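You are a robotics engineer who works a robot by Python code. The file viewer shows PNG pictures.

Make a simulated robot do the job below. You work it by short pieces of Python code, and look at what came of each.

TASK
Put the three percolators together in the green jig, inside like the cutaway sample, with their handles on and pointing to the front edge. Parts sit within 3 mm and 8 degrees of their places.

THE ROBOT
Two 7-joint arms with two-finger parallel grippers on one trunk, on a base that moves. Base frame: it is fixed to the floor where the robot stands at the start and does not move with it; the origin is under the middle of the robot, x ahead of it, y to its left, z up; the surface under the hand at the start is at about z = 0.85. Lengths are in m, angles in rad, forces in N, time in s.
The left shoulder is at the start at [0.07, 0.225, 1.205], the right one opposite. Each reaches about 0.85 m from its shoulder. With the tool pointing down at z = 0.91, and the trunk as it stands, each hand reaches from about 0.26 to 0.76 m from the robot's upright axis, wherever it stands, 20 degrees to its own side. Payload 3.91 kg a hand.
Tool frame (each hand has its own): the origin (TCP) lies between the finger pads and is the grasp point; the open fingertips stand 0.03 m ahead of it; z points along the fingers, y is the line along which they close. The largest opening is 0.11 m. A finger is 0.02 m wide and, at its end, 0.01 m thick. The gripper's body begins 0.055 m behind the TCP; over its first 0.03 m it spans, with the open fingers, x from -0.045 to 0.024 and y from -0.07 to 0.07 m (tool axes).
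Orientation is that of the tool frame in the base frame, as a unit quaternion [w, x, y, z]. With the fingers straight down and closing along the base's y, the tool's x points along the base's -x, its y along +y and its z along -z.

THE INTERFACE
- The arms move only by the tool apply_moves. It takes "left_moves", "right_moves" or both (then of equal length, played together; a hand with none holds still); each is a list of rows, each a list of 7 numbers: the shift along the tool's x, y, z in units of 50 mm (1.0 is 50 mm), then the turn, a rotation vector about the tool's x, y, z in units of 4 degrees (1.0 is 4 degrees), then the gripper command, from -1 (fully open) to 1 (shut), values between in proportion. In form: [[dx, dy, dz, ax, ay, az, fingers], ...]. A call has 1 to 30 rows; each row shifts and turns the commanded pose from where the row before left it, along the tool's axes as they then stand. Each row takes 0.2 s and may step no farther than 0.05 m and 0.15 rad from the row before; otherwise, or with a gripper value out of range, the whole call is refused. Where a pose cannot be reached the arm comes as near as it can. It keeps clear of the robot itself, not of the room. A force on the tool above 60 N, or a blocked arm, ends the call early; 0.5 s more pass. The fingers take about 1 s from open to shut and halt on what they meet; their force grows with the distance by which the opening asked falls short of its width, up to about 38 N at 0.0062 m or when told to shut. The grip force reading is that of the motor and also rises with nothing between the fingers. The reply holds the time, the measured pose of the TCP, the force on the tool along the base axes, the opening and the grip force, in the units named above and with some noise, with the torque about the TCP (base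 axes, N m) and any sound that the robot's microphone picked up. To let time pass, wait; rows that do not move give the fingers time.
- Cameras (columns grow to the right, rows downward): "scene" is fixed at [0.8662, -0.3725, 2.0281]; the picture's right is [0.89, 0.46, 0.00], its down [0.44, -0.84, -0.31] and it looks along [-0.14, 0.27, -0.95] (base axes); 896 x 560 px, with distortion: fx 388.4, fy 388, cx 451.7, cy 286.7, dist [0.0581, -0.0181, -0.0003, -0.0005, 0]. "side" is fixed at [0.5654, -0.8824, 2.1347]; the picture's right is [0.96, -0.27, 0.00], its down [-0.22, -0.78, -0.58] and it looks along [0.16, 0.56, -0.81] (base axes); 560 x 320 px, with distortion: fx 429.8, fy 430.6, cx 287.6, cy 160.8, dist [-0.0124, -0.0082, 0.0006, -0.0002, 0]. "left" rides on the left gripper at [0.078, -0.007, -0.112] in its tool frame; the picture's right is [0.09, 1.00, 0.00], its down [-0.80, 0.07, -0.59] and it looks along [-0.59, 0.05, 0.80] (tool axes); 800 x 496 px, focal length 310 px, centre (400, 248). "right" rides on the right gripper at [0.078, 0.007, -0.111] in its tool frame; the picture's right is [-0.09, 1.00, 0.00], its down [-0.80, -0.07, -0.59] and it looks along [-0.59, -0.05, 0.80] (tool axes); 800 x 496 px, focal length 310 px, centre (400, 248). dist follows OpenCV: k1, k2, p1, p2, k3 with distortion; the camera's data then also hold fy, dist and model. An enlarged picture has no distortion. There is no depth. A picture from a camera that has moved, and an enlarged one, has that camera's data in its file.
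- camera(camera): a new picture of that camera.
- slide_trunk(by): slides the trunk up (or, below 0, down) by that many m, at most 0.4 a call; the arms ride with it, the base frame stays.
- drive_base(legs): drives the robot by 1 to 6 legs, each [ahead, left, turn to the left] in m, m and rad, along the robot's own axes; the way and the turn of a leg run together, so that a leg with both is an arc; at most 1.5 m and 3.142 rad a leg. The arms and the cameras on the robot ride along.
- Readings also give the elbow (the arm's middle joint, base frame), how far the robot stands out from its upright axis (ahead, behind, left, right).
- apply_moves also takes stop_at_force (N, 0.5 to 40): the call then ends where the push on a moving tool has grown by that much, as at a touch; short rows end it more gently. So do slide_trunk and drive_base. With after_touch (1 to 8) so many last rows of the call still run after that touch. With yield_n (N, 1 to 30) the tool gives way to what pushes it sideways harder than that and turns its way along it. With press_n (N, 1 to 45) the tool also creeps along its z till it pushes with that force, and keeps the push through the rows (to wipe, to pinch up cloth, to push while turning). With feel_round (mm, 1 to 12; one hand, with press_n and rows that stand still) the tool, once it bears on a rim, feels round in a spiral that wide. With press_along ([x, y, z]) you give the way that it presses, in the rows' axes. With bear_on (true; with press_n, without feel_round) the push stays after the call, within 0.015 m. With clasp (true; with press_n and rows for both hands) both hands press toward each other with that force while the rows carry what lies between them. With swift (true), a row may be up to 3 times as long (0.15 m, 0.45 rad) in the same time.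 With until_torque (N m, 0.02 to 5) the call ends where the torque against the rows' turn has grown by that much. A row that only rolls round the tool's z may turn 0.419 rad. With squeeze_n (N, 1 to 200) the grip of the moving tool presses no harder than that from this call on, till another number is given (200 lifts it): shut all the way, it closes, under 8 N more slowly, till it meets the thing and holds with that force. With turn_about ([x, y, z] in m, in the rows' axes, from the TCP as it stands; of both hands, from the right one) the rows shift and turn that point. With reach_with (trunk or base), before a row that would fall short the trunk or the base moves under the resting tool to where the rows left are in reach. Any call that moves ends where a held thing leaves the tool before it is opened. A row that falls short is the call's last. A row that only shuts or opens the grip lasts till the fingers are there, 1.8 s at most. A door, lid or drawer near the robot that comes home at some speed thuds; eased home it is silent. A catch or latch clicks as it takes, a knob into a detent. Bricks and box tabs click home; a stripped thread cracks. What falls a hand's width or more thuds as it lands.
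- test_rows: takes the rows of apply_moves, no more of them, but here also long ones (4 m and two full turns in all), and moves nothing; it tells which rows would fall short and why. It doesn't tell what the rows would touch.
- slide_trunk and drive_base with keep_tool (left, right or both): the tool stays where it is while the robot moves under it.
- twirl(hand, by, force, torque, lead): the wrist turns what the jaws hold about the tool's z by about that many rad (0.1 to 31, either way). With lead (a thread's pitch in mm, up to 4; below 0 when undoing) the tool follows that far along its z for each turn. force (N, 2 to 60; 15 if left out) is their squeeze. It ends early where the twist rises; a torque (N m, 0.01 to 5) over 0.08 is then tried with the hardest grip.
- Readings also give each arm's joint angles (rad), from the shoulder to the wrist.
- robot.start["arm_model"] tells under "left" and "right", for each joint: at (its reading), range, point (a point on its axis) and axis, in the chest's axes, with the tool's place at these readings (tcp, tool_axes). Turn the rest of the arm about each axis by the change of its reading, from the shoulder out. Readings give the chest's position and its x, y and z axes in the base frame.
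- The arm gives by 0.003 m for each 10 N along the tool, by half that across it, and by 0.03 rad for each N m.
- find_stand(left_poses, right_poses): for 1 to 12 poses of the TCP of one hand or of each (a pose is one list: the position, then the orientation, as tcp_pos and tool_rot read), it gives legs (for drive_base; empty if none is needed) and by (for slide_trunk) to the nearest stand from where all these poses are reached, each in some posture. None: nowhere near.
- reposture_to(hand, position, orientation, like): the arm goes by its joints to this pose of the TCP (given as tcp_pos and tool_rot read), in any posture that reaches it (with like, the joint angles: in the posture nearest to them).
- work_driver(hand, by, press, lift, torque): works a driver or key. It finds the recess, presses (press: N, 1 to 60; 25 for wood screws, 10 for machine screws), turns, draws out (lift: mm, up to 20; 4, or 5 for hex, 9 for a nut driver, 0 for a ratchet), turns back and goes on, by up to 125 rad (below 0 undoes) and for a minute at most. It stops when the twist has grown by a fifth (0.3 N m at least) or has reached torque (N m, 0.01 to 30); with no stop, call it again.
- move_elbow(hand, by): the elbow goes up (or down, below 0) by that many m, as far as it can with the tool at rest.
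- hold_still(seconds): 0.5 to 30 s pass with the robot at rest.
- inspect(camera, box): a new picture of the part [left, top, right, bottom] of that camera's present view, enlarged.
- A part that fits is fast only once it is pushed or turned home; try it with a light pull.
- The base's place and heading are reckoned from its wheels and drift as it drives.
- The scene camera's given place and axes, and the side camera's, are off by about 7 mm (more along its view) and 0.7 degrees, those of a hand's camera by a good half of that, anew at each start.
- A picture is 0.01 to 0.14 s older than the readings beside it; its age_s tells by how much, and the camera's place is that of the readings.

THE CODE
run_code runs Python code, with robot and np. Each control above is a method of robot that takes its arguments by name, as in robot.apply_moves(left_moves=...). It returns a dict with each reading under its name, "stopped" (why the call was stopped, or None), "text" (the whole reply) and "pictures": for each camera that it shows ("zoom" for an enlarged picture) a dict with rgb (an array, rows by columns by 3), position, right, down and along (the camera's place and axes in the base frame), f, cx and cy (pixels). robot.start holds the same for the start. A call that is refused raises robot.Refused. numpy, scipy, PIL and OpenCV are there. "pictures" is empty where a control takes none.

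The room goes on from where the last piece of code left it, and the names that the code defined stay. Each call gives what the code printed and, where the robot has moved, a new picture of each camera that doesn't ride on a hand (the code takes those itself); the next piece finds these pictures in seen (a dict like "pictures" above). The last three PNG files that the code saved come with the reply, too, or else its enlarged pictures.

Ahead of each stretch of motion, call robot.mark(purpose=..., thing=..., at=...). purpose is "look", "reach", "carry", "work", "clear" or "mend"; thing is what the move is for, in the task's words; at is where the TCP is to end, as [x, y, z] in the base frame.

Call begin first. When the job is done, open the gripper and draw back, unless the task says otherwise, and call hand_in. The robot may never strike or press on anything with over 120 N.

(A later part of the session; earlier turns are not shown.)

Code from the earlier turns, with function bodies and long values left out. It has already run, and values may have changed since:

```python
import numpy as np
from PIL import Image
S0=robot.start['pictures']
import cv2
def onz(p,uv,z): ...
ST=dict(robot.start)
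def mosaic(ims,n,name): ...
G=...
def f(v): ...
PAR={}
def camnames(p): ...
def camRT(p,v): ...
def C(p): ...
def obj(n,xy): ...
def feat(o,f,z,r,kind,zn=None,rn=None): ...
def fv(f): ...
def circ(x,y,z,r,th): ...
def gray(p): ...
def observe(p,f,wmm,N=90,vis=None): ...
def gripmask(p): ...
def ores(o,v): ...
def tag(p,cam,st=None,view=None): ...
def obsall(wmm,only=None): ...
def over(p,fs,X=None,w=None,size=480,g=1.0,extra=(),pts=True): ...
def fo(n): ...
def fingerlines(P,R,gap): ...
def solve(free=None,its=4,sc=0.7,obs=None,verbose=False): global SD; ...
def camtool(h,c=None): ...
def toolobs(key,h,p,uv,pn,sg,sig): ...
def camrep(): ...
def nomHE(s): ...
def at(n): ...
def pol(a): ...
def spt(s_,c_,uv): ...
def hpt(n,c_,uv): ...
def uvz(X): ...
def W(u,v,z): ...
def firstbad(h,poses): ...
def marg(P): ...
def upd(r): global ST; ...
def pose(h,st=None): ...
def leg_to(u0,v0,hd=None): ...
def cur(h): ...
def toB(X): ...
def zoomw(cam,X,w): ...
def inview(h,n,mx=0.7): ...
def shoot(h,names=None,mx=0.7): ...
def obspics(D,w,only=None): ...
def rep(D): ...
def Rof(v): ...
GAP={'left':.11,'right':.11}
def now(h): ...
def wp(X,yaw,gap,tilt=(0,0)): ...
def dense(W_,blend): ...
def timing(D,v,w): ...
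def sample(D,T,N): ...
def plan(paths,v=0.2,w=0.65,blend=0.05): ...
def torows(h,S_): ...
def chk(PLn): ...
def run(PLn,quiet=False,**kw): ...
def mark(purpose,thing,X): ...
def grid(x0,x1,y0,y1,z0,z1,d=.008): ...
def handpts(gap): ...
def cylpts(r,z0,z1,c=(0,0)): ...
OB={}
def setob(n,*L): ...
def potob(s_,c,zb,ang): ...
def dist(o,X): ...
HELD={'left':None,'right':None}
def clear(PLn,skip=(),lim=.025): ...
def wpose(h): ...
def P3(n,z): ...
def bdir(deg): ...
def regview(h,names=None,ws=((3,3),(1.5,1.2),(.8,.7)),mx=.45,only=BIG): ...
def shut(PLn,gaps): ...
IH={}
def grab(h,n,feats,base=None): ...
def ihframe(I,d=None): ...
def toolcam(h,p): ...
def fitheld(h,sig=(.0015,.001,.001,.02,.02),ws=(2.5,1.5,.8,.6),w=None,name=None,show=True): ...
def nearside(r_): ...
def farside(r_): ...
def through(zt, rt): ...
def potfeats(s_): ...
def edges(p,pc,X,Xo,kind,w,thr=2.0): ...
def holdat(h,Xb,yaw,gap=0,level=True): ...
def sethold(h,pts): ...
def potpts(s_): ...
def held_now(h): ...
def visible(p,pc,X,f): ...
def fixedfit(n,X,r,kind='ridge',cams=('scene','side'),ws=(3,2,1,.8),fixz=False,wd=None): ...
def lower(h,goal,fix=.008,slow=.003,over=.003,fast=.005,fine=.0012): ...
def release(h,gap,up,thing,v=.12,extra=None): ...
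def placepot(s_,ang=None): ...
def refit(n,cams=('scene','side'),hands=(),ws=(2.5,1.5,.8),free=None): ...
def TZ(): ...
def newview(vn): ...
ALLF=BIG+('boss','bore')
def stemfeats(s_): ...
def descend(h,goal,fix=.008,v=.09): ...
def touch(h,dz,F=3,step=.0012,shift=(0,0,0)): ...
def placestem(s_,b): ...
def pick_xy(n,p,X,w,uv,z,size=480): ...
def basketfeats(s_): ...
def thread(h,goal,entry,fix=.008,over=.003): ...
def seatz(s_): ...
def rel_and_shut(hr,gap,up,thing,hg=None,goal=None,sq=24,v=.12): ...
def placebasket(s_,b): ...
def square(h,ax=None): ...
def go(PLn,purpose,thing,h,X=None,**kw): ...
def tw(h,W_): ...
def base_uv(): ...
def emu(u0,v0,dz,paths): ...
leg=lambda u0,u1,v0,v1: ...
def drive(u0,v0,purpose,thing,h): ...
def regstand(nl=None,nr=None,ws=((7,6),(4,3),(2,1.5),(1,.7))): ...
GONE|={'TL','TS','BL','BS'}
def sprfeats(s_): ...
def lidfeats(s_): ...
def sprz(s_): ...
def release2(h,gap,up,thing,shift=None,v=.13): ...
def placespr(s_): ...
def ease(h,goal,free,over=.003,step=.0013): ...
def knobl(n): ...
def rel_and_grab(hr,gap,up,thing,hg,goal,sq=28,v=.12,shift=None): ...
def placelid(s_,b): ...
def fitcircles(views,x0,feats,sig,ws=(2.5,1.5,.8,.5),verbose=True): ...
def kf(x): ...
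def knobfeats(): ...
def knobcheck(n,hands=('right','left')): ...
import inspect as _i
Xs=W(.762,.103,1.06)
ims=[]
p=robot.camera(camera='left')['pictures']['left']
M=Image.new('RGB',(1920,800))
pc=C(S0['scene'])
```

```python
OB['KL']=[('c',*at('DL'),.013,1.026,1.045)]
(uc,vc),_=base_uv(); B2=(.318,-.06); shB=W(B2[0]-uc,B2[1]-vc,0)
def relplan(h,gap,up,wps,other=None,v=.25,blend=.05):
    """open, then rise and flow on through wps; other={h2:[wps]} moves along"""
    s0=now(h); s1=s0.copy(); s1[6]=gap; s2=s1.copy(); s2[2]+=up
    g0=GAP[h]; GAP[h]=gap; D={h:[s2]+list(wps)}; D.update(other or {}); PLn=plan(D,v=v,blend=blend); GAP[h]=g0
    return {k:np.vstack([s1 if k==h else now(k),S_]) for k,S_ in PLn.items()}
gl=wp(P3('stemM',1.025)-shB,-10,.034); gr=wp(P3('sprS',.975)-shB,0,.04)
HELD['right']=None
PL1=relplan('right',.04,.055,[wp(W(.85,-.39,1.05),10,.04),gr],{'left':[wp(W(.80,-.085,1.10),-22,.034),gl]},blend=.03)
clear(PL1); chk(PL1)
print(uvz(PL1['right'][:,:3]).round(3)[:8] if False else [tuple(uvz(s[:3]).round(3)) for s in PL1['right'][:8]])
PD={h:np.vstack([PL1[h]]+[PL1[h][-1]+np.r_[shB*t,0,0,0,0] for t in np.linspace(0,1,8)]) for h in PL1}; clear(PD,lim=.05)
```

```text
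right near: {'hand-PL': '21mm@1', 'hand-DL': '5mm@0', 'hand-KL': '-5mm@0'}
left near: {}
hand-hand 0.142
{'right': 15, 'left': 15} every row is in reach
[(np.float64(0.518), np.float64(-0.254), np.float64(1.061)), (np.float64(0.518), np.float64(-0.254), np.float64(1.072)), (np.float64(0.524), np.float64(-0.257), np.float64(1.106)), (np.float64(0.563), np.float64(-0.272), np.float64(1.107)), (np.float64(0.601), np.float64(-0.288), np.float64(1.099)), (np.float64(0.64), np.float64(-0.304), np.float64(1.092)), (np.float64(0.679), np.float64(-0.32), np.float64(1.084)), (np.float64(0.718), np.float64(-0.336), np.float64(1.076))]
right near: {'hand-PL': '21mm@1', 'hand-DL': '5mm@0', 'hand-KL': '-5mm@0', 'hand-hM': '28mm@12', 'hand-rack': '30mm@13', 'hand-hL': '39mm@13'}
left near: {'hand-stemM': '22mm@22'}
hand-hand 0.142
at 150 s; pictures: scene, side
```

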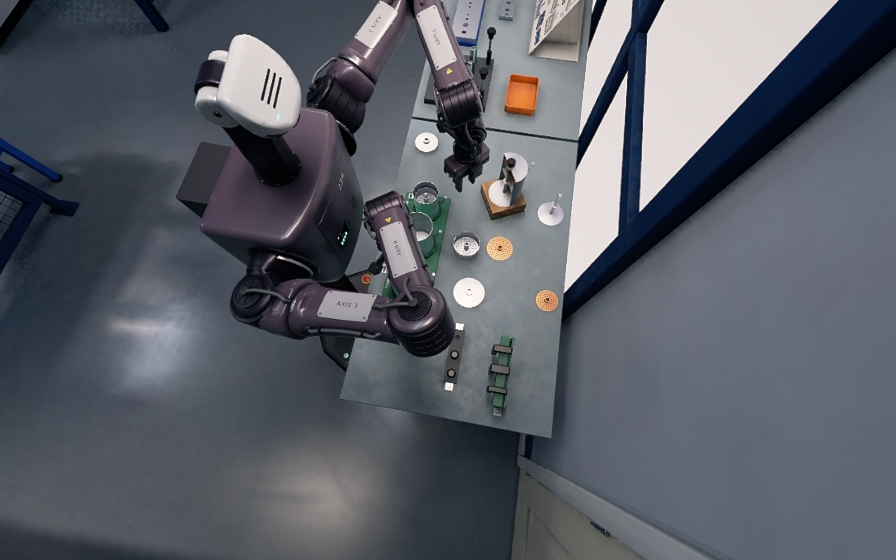

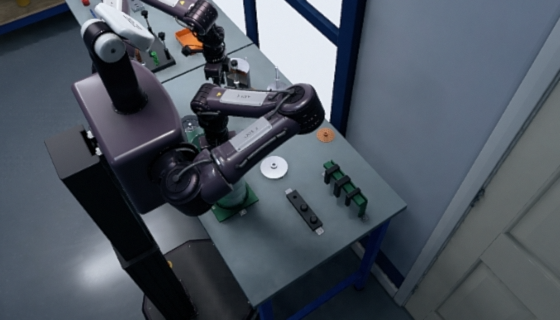

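```python
r=release2('right',.04,.045,'knob')
PL1=plan({'right':[wp(W(.85,-.39,1.05),10,.04),gr],'left':[wp(W(.80,-.085,1.10),-22,.034),gl]},v=.25,blend=.05)
clear(PL1)
r=go(PL1,'reach','small spreader and middle stem','right')
print(now('left'),now('right'))
```

```text
right uvz [ 0.5187 -0.2538  1.1052] err mm [ 0.2  0.5 -0.5] deg [ 0.01 -0.19 -0.05] gap 0.0405 grip 0.0 F [0.7, 0.2, -0.6] q [1.944, 0.126, -1.705, 2.321, -1.26, 0.213, 2.55]
t 151.8 stopped None ["right joints allow a turn about the tool's z of: [0.349, -4.363]"] chest z 1.3453
right near: {'hand-KL': '23mm@2'}
left near: {}
hand-hand 0.14
right uvz [ 0.9126 -0.4252  0.9766] err mm [1.6 1.5 1.6] deg [ 0.31  0.39 -0.2 ] gap 0.0405 grip 0.1 F [-0.7, -0.4, -0.4] q [1.595, 0.192, -2.155, 0.838, -1.121, 0.391, 2.292]
left uvz [ 0.8909 -0.1146  1.0234] err mm [-1.5  1.8 -1.6] deg [0.07 0.09 0.23] gap 0.0344 grip 0.0 F [0.0, -1.0, 0.0] q [1.735, 0.253, -2.157, 1.063, -1.159, 0.393, 2.251]
t 155.5 stopped None ["left joints allow a turn about the tool's z of: [5.411, -0.873]", "right joints allow a turn about the tool's z of: [1.047, -5.585]"] chest z 1.3474
[ 0.8834  0.1629  1.0234 -0.1733  0.0016  0.004   0.034 ] [ 0.9988 -0.1262  0.9766  0.0053  0.0069 -0.0036  0.04  ]
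at 156 s; pictures: scene, side
```

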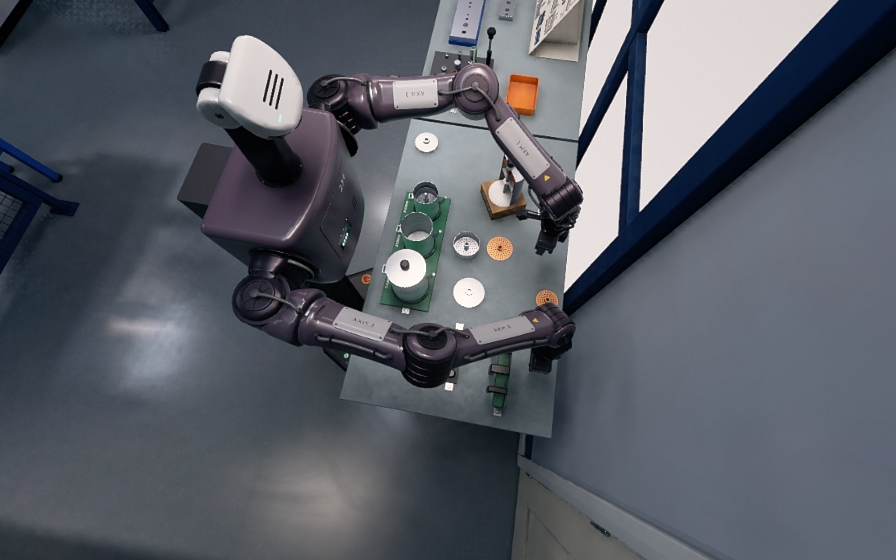

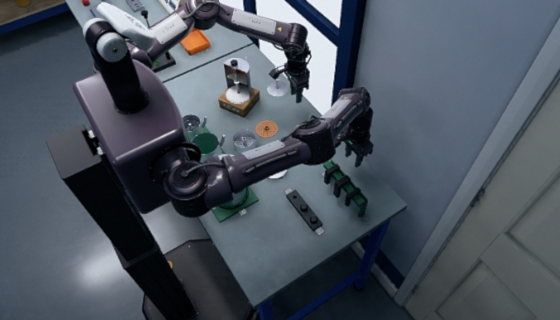

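```python
a=robot.camera(camera='right')['pictures']['right']; b=robot.camera(camera='left')['pictures']['left']
Image.fromarray(np.hstack([b['rgb'],a['rgb']])).save('a1.png')
print(ST['left_elbow'] if 'left_elbow' in ST else [k for k in ST])
p=zoomw('side',W(.82,-.48,.93),.25); q=zoomw('scene',W(.82,-.48,.93),.25)
Image.fromarray(np.hstack([cv2.resize(p['rgb'],(896,512)),cv2.resize(q['rgb'],(819,512))])).save('a2.png')
```

```text
[0.6101, 0.2158, 1.3851]
at 156 s; pictures: a1.png, a2.png
```

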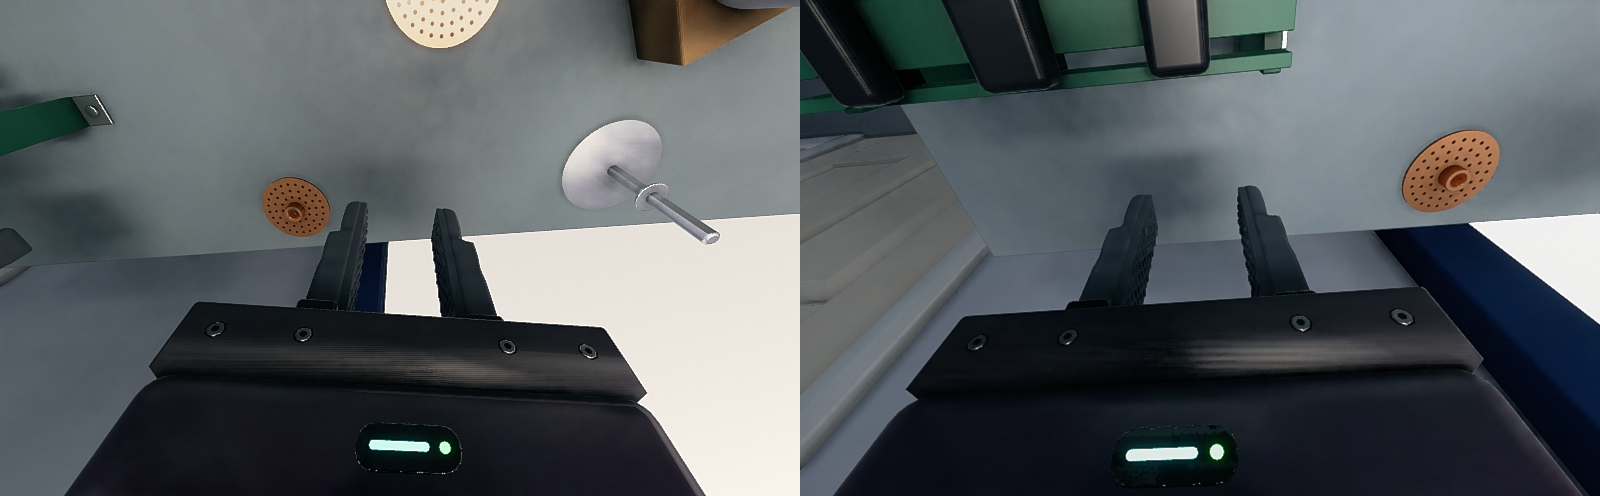

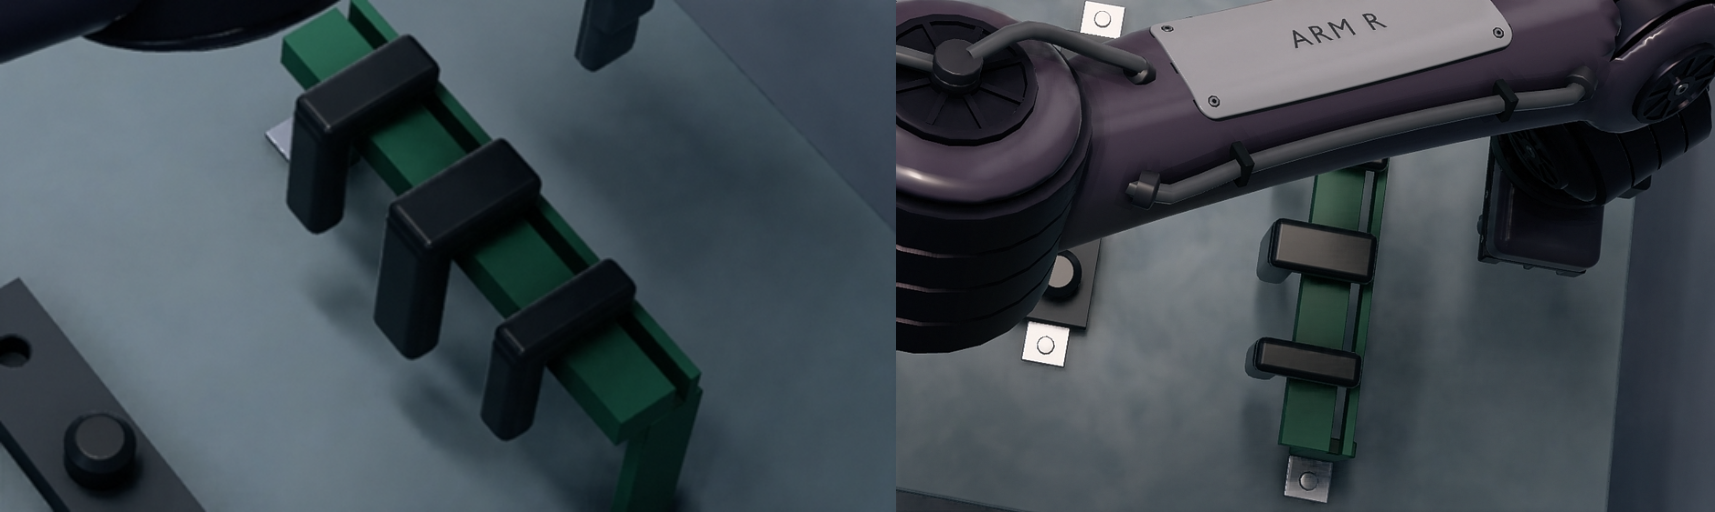

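```python
HV=[zoomw('right',W(.835,v,.965),.09) for v in (-.425,-.479,-.53)]
drive(*B2,'reach','small spreader and middle stem','right')
D=regstand(['stemM','sprS','sprM'],['sprS','stemM'])
a=robot.camera(camera='right')['pictures']['right']; b=robot.camera(camera='left')['pictures']['left']
Image.fromarray(np.hstack([b['rgb'],a['rgb']])).save('a1.png')
print(uvz(now('left')[:3]),uvz(now('right')[:3]))
```

```text
[0.039809906668814635, 0.2000341340489907, 0.0]
None [0.3251, 0.0447, 0.31] 157.8 []
[-0.0027  0.0025 -0.     -0.0001  0.     -0.0067] (array([ 0.321 , -0.0556]), np.float64(-0.40256573302876336))
left [ 0.57 -0.66  0.35 -0.05 -1.1  -1.48] {'stemM': [(85, 0.19)], 'sprS': [(54, 0.16)], 'sprM': [(11, 0.19)]}
right [-0.61  0.13  0.35 -0.21 -0.66  0.26] {'sprS': [(90, 0.07)], 'stemM': [(23, 0.06)]}
[0.9315 0.0882 1.0229] [ 0.9508 -0.2231  0.9755]
at 158 s; pictures: scene, side, a1.png
```

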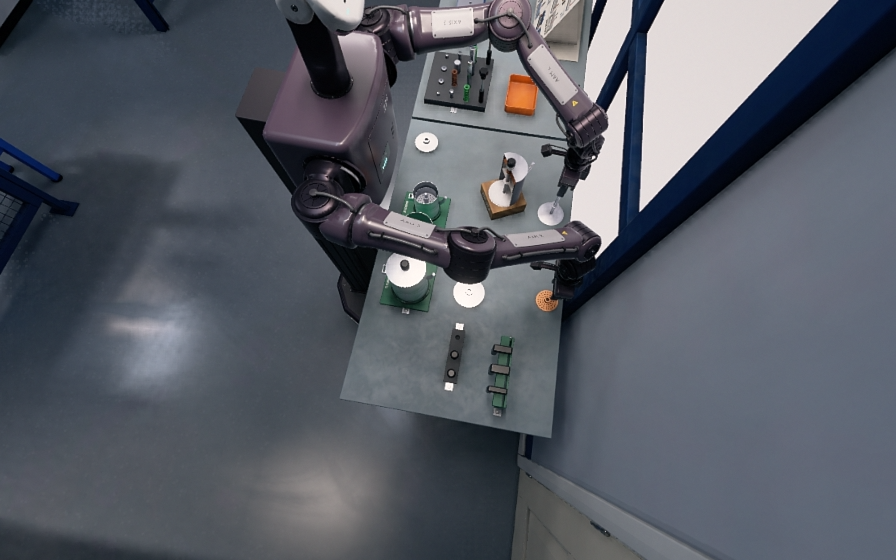

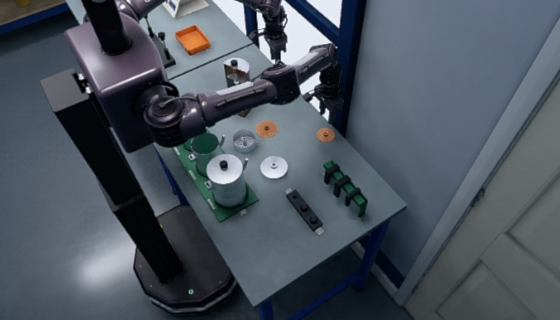

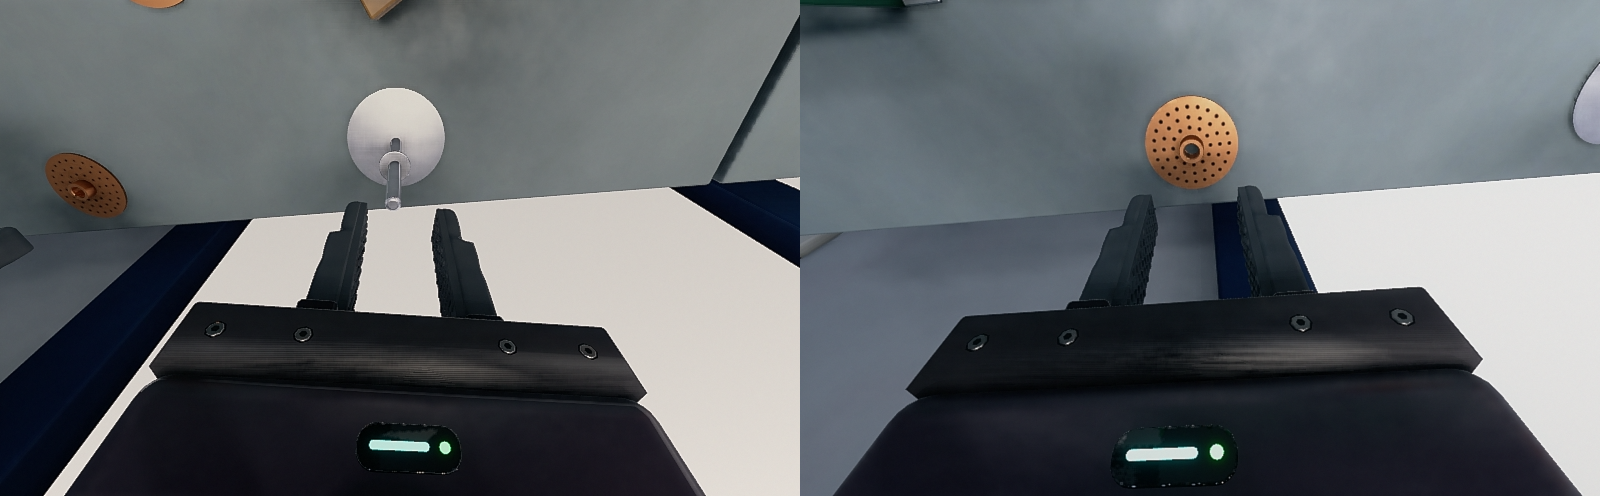

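```python
D=regview('left',['stemM','sprS'],only=ALLF); D2=regview('right',['sprS','stemM'],only=ALLF)
mosaic([over(D['stemM'],fo('stemM'),P3('stemM',.91),.12,700,.7,pts=False),over(zoomw('left',P3('stemM',.97),.04),fo('stemM'),P3('stemM',.97),.03,700,.7,pts=False),over(D2['sprS'],fo('sprS'),P3('sprS',.855),.09,700,.7,pts=False)],3,'a1.png')
print((uvz(now('left')[:3]-P3('stemM',PAR['stemM.top.z']+.008))*1e3).round(1),(uvz(now('right')[:3]-P3('sprS',PAR['spr.z']+.032))*1e3).round(1))
```

```text
left view [ 0.57 -0.6   0.36  0.23 -1.03 -1.56] {'stemM': [(85, 0.12)], 'sprS': [(54, 0.15), (42, 1.89), (59, 0.99)]}
right view [-0.61  0.15  0.39 -0.1  -0.61  0.31] {'sprS': [(89, 0.1), (43, 1.64), (60, 0.47)], 'stemM': [(23, 0.11)]}
[-1.1  4.6 43.1] [-0.5  3.7 90.4]
at 158 s; pictures: none, as the robot has not moved
```

```python
import os
print(os.getcwd(),os.path.getmtime('a1.png'),Image.open('a1.png').size)
mosaic([over(D['stemM'],fo('stemM'),P3('stemM',.91),.12,600,.7,pts=False),over(zoomw('left',P3('stemM',.97),.04),fo('stemM'),P3('stemM',.97),.03,600,.7,pts=False),over(D2['sprS'],fo('sprS'),P3('sprS',.855),.09,600,.7,pts=False)],3,'a2.png')
```

```text
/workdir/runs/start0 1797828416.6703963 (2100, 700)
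at 158 s; pictures: a2.png
```

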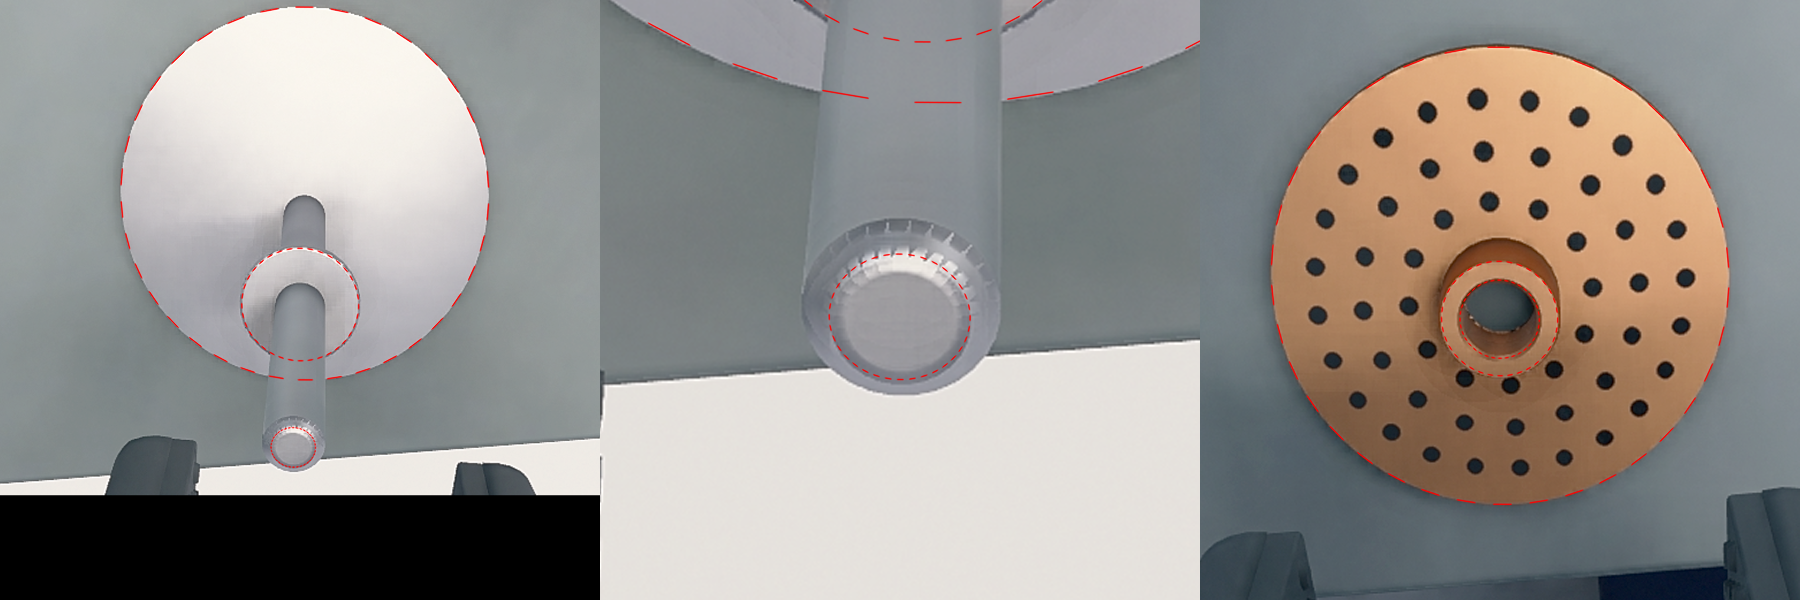

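```python
gl=wp(P3('stemM',PAR['stemM.top.z']+.008),-10,.034); gr=wp(P3('sprS',PAR['spr.z']+.033),0,.04)
PL1=plan({'left':[wp(P3('stemM',1.008),-10,.034),gl],'right':[wp(P3('sprS',.94),0,.04),gr]},v=.13,blend=.01)
clear(PL1)
r=go(PL1,'reach','small spreader and middle stem','right')
D=regview('left',['stemM'],only=ALLF); D2=regview('right',['sprS'],only=ALLF)
print((uvz(now('left')[:3]-gl[:3])*1e3).round(1),(uvz(now('right')[:3]-gr[:3])*1e3).round(1))
mosaic([over(D['stemM'],fo('stemM'),P3('stemM',.95),.08,600,.7,pts=False),over(D2['sprS'],fo('sprS'),P3('sprS',.855),.09,600,.7,pts=False)],2,'a2.png')
```

```text
left near: {'hand-stemM': '10mm@3'}
right near: {'hand-sprS': '3mm@6', 'hand-table': '6mm@6'}
hand-hand 0.192
left uvz [0.9326 0.0833 0.9815] err mm [-0.1 -0.3  1.7] deg [0.09 0.13 0.11] gap 0.0344 grip 0.0 F [-0.2, -0.4, -0.1] q [1.642, 0.216, -2.166, 0.986, -1.107, 0.363, 2.241]
right uvz [ 0.9512 -0.2265  0.8864] err mm [-0.   0.3  0.2] deg [-0.14  0.41 -0.16] gap 0.0405 grip 0.0 F [0.2, 1.1, -0.2] q [1.365, 0.047, -2.231, 0.504, -1.009, 0.447, 2.227]
t 160.1 stopped None ["left joints allow a turn about the tool's z of: [5.411, -1.047]", "right joints allow a turn about the tool's z of: [1.047, -5.411]"] chest z 1.3464
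left view [-0.68  0.06  0.3   0.04 -0.24 -0.05] {'stemM': [(71, 0.1)]}
right view [-0.96 -0.09 -0.26 -0.04 -0.16  0.04] {'sprS': [(48, 0.17), (44, 1.66), (57, 1.16)]}
[ 0.1 -1.   1.5] [-0.3 -0.6  0.4]
at 160 s; pictures: scene, side, a2.png
```

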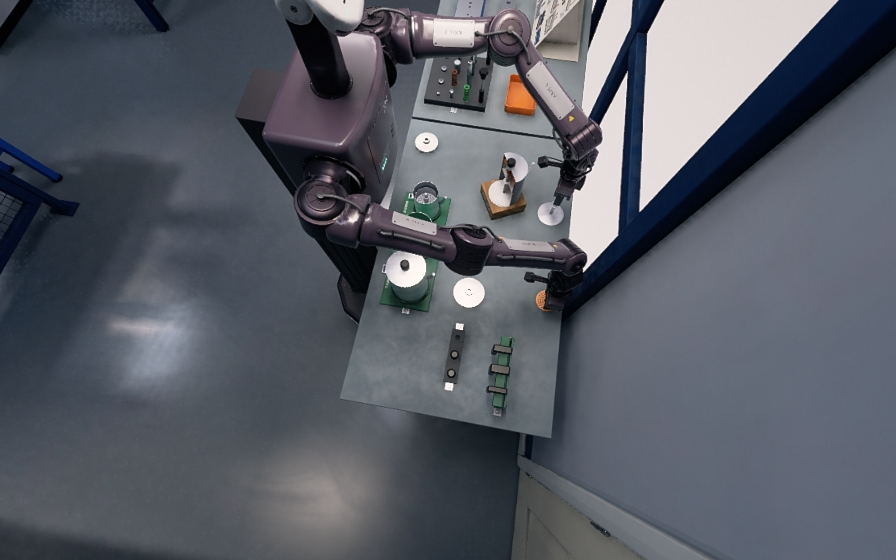

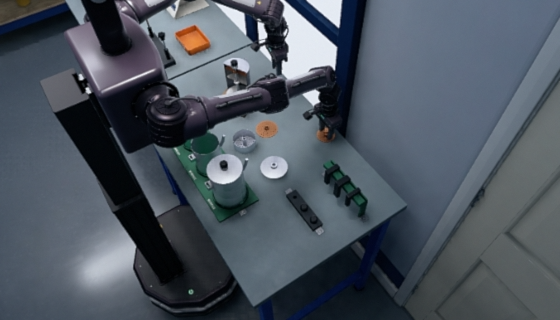

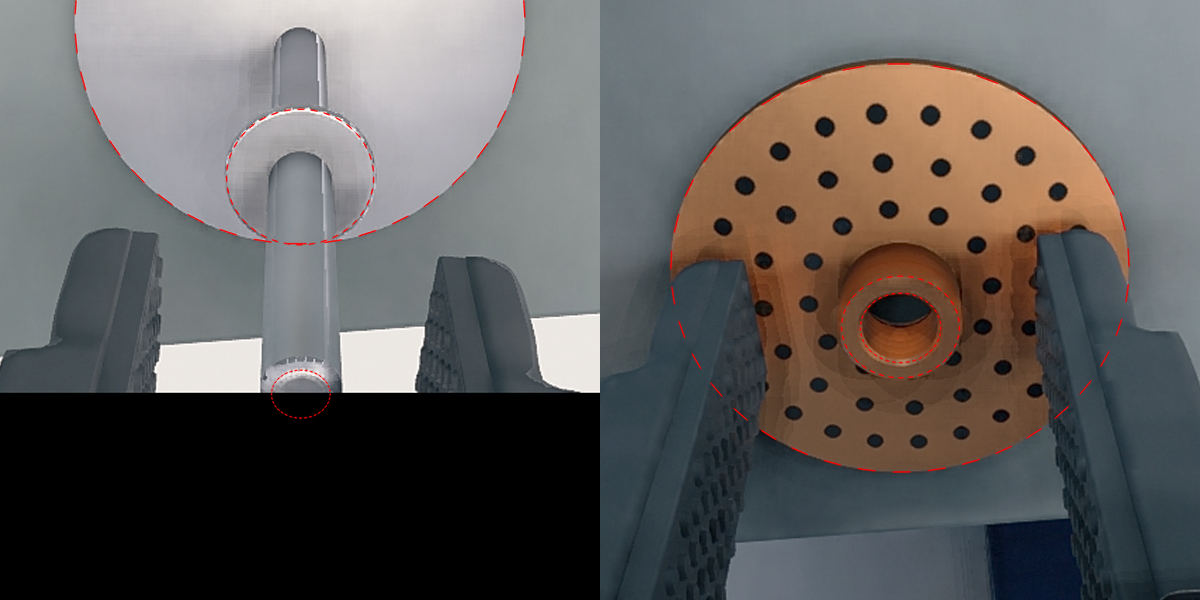

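```python
PL1=shut({'left':np.array([gl]),'right':np.array([gr])},{'left':0,'right':0})
mark('reach','small spreader and middle stem',gr); r=run(PL1,squeeze_n=28)
regview('left',['stemM'],only=ALLF); regview('right',['sprS'],only=ALLF)
grab('left','stemM',stemfeats('M')); grab('right','sprS',sprfeats('S'))
for h in('left','right'): print(h,(IH[h]['o']*1e3).round(1),IH[h]['A'][:,2].round(4))
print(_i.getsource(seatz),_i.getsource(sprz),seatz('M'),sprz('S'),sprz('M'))
```

```text
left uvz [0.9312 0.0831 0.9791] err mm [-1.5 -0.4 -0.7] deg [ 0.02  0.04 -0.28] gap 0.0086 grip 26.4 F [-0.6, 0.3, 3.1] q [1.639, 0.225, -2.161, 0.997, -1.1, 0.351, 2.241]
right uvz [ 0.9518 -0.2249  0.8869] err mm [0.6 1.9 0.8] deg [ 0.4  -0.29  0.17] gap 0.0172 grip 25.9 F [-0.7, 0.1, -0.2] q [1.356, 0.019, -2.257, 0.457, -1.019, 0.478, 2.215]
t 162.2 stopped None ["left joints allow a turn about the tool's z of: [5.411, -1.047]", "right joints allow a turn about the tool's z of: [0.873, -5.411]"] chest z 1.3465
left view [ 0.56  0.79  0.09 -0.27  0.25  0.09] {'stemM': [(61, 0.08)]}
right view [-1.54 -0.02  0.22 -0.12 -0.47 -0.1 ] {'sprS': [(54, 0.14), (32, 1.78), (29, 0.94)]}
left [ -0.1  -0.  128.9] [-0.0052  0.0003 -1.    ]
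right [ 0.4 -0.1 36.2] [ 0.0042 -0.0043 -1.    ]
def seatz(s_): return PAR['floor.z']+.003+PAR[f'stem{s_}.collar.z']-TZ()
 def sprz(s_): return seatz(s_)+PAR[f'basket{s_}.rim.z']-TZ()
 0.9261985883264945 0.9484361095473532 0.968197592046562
at 162 s; pictures: scene, side, 746_zoom.png, 747_zoom.png
```

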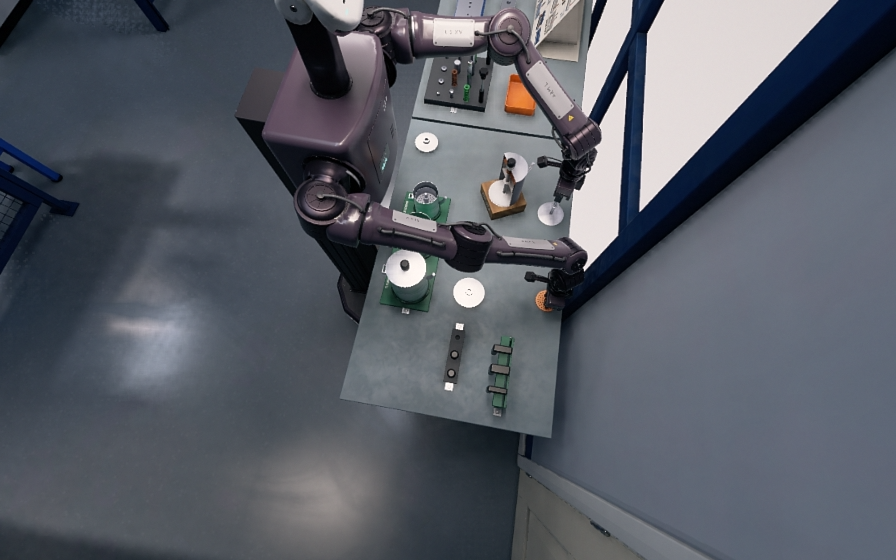

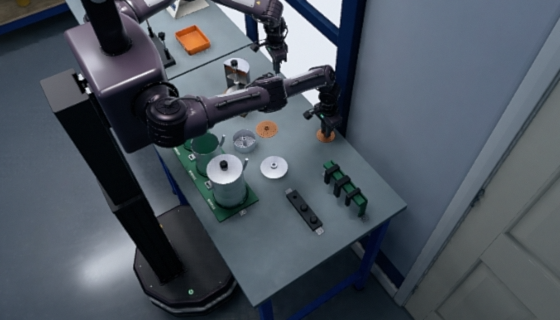

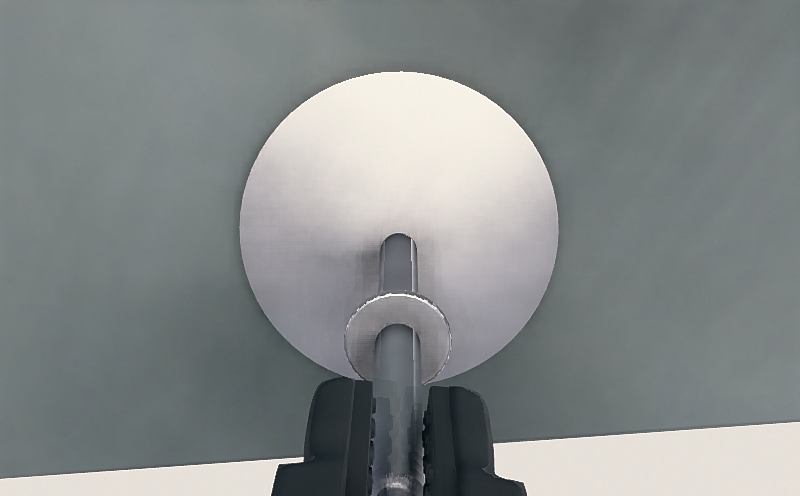

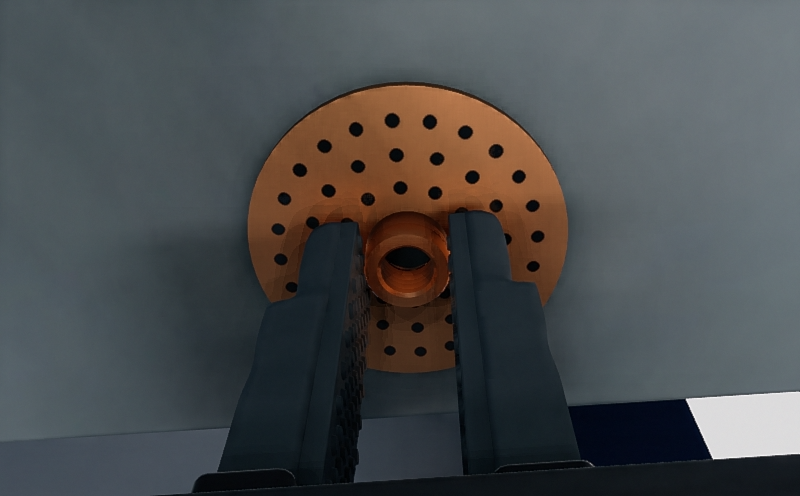

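```python
sethold('left',np.vstack([cylpts(.0445,0,.004),cylpts(.005,0,.12)])); sethold('right',cylpts(.0345,0,.003))
def testA(u0,v0,dz):
    print('---',u0,v0,dz)
    print(' L:',emu(u0,v0,dz,{'left':[(.7,-.1,1.14,-40),(.519,-.111,1.14,-70),(.519,-.111,.99,-70),(.5,.15,1.07,-55),(.462,.2895,.95,-50),(.462,.2895,.89,-50),(.519,.019,1.04,-60),(.519,.019,1.0,-60),(.78,-.074,.95,-40),(.78,-.074,.885,-40),(.519,-.111,1.06,-70),(.519,-.111,1.0,-70)]}))
    print(' R:',emu(u0,v0,dz,{'right':[(.62,-.28,1.1,40),(.519,.019,1.03,60),(.519,.019,.98,60),(.671,-.094,.9,50),(.519,-.111,1.08,55),(.519,-.111,.97,55),(.7045,-.245,.89,50),(.694,-.45,.9,50),(.694,-.505,.9,50),(.519,.019,1.06,60),(.519,-.111,1.08,60)]}))
    print(' H:',emu(u0,v0,dz,{'right':[(.7,-.3,1.1,120),(.832,-.534,1.03,180),(.832,-.534,.98,180),(.6,-.2,1.13,180),(.458,.018,1.04,180),(.458,.018,.96,180),(.45,-.111,1.05,180),(.45,-.111,.98,180),(.5,-.255,1.12,180),(.442,-.255,1.09,180),(.442,-.255,1.05,180),(.442,-.255,1.0,180)]}))
for c in [(.19,-.118,0),(.19,-.15,0),(.17,-.15,0),(.19,-.15,.05),(.17,-.15,.04),(.2,-.13,.06)]: testA(*c)
```

```text
--- 0.19 -0.118 0
 L: every row is in reach
 R: every row is in reach
 H: right hand would fall short: row 10, 11 (row 10: joint 4, 5 at its end (1 is at the shoulder); short by 0.035 m and 0.0 rad)
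--- 0.19 -0.15 0
 L: every row is in reach
 R: right hand would fall short: row 3 (row 3: the arm would meet the robot's body; short by 0.024 m and 0.0 rad)
 H: right hand would fall short: row 5, 6, 10 (row 5: the arm would meet the robot's body; short by 0.011 m and 0.0 rad)
--- 0.17 -0.15 0
 L: every row is in reach
 R: every row is in reach
 H: right hand would fall short: row 3, 6 (row 3: joint 3 at its end (1 is at the shoulder); short by 0.041 m and 0.0 rad)
--- 0.19 -0.15 0.05
 L: every row is in reach
 R: right hand would fall short: row 3 (row 3: the arm would meet the robot's body; short by 0.024 m and 0.0 rad)
 H: right hand would fall short: row 5, 6 (row 5: the arm would meet the robot's body; short by 0.011 m and 0.0 rad)
--- 0.17 -0.15 0.04
 L: every row is in reach
 R: right hand would fall short: row 3 (row 3: the arm would meet the robot's body; short by 0.012 m and 0.0 rad)
 H: right hand would fall short: row 2, 3, 6 (row 2: joint 3 at its end (1 is at the shoulder); short by 0.007 m and 0.017 rad)
--- 0.2 -0.13 0.06
 L: every row is in reach
 R: every row is in reach
 H: every row is in reach
at 162 s; pictures: scene, side
```

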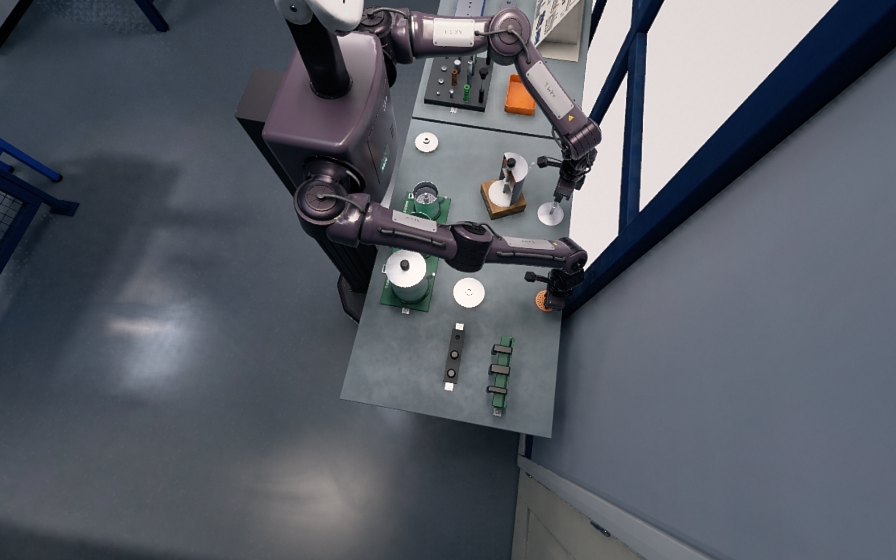

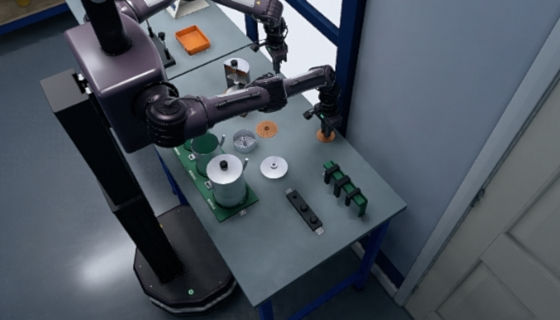

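```python
for c in [(.198,-.12,0),(.205,-.12,0),(.198,-.12,.06),(.19,-.112,.06),(.206,-.128,.06),(.19,-.128,.06),(.206,-.112,.06)]: testA(*c)
```

```text
--- 0.198 -0.12 0
 L: every row is in reach
 R: every row is in reach
 H: right hand would fall short: row 10, 11 (row 10: joint 4, 5 at its end (1 is at the shoulder); short by 0.044 m and 0.0 rad)
--- 0.205 -0.12 0
 L: every row is in reach
 R: every row is in reach
 H: right hand would fall short: row 10, 11, 12 (row 10: joint 4, 5 at its end (1 is at the shoulder); short by 0.053 m and 0.0 rad)
--- 0.198 -0.12 0.06
 L: every row is in reach
 R: every row is in reach
 H: right hand would fall short: row 10 (row 10: joint 4, 5 at its end (1 is at the shoulder); short by 0.003 m and 0.0 rad)
--- 0.19 -0.112 0.06
 L: left hand would fall short: row 10 (row 10: joint 3 at its end (1 is at the shoulder); short by 0.007 m and 0.0 rad)
 R: every row is in reach
 H: right hand would fall short: row 3 (row 3: joint 3 at its end (1 is at the shoulder); short by 0.031 m and 0.0 rad)
--- 0.206 -0.128 0.06
 L: every row is in reach
 R: every row is in reach
 H: right hand would fall short: row 10 (row 10: joint 4, 5 at its end (1 is at the shoulder); short by 0.009 m and 0.0 rad)
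--- 0.19 -0.128 0.06
 L: every row is in reach
 R: every row is in reach
 H: every row is in reach
--- 0.206 -0.112 0.06
 L: every row is in reach
 R: every row is in reach
 H: right hand would fall short: row 10 (row 10: joint 4, 5 at its end (1 is at the shoulder); short by 0.025 m and 0.0 rad)
at 162 s; pictures: scene, side
```

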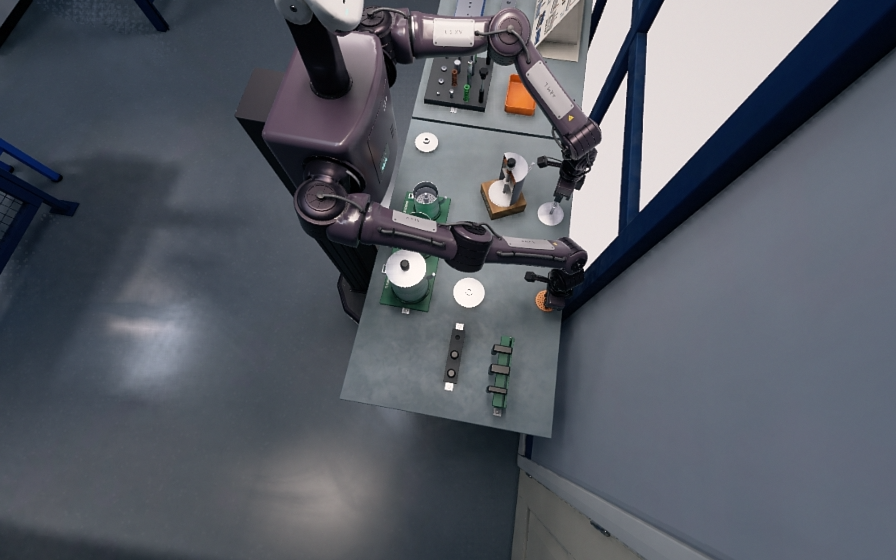

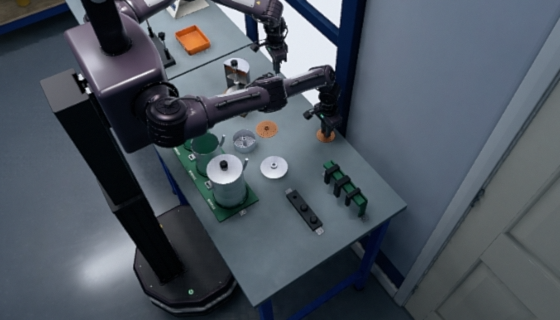

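```python
A3=(.198,-.126); (uc,vc),_=base_uv(); shA=W(A3[0]-uc,A3[1]-vc,0)
l0=now('left'); r0=now('right')
gl=holdat('left',P3('PM',1.008)-shA,-70,level=False); gr=wp(W(.68,-.28,1.05)-shA,45,0)
PL1=plan({'left':[l0+np.r_[0,0,.04,0,0,0,0],wp(W(.885,-.03,1.09),-30,0),gl],'right':[r0+np.r_[0,0,.05,0,0,0,0],gr]},v=.22,blend=.04)
PD={h:np.vstack([PL1[h]]+[PL1[h][-1]+np.r_[shA*t,0,0,0,0] for t in np.linspace(0,1,8)]) for h in PL1}; clear(PD,lim=.05); chk(PL1)
```

```text
left near: {'hand-sample': '26mm@0', 'held-sample': '37mm@3', 'held-table': '-0mm@0', 'held-PM': '15mm@18', 'held-PS': '44mm@15', 'held-DL': '45mm@21', 'held-PL': '47mm@21'}
right near: {'hand-table': '6mm@0', 'held-table': '-0mm@0', 'held-PL': '43mm@21'}
hand-hand 0.086
{'left': 13, 'right': 13} every row is in reach
at 162 s; pictures: scene, side
```

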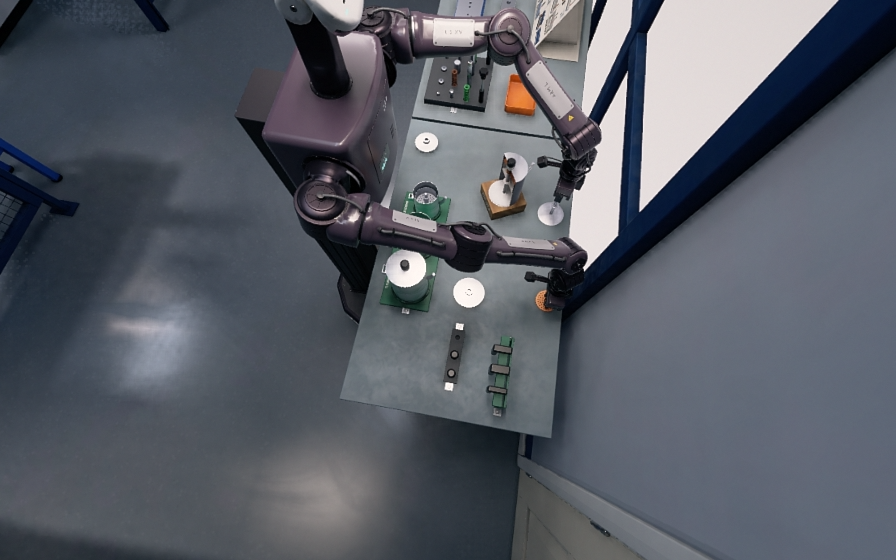

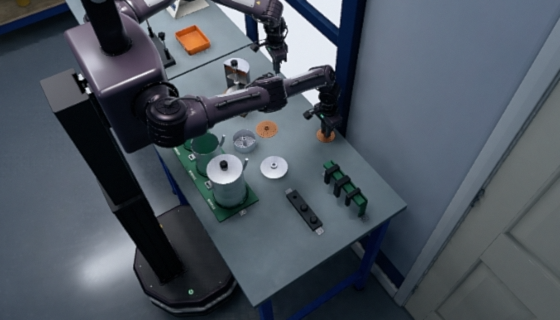

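```python
r=go(PL1,'carry','middle stem and small spreader','left')
fitheld('left',sig=(.002,.001,.0005,.004,.004)); fitheld('right',sig=(.001,.001,.0007,.02,.01))
b,A=held_now('left'); print(uvz(b),A[:,2])
assert b[2]>1.003 and r['left_finger_gap']>.006
drive(*A3,'carry','middle stem','left')
D=regstand()
print(uvz(held_now('left')[0]),uvz(held_now('right')[0]))
```

```text
left uvz [ 0.6417 -0.0384  1.1381] err mm [0.7 2.  1.2] deg [-0.02 -0.19  0.2 ] gap 0.0086 grip 26.4 F [-0.1, 0.1, -0.7] q [2.068, 0.325, -1.796, 2.204, -1.236, 0.342, 2.239]
right uvz [ 0.8029 -0.2082  1.0502] err mm [-0.1  1.5  0.2] deg [-0.49 -0.06 -0.01] gap 0.0166 grip 25.5 F [-1.0, -0.5, 1.0] q [1.906, 0.545, -2.121, 1.763, -1.155, 0.206, 1.97]
t 166.0 stopped None ["left joints allow a turn about the tool's z of: [5.411, -0.698]", "right joints allow a turn about the tool's z of: [1.047, -5.061]"] chest z 1.347
left stemM base in tool mm [ -0.2  -0.1 128.9] axis [-0.0052  0.0003 -1.    ] chg [-0.1 -0.   0.   0.   0. ] sd [0.1 0.  0.2 3.4 3.7] [(79, 0.08)]
right sprS base in tool mm [ 0.2 -0.1 36.8] axis [ 0.0095  0.0083 -0.9999] chg [-0.2  0.   0.6 12.6 -5.2] sd [0.1 0.  0.1 4.2 2.7] [(65, 0.42), (33, 1.44)]
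[ 0.6411 -0.0388  1.0092] [ 0.007  -0.0005  1.    ]
[-0.1224925613529895, -0.07114769286418972, 0.0]
None [0.2352, -0.0608, 0.312] 168.0 []
[-0.0038  0.0035  0.      0.     -0.0001 -0.0085] (array([ 0.2017, -0.127 ]), np.float64(-0.39606475131083363))
left [ 0.67  0.34 -1.33 -0.4   1.03  0.41] {'basketM': [(90, 0.24)]}
right [-0.31 -1.    0.03  0.23 -0.28 -0.3 ] {'basketM': [(64, 0.28)], 'PM': [(32, 0.34)]}
[ 0.5178 -0.1094  1.0107] [ 0.6804 -0.2796  1.0142]
at 168 s; pictures: scene, side, held_left.png, held_right.png
```

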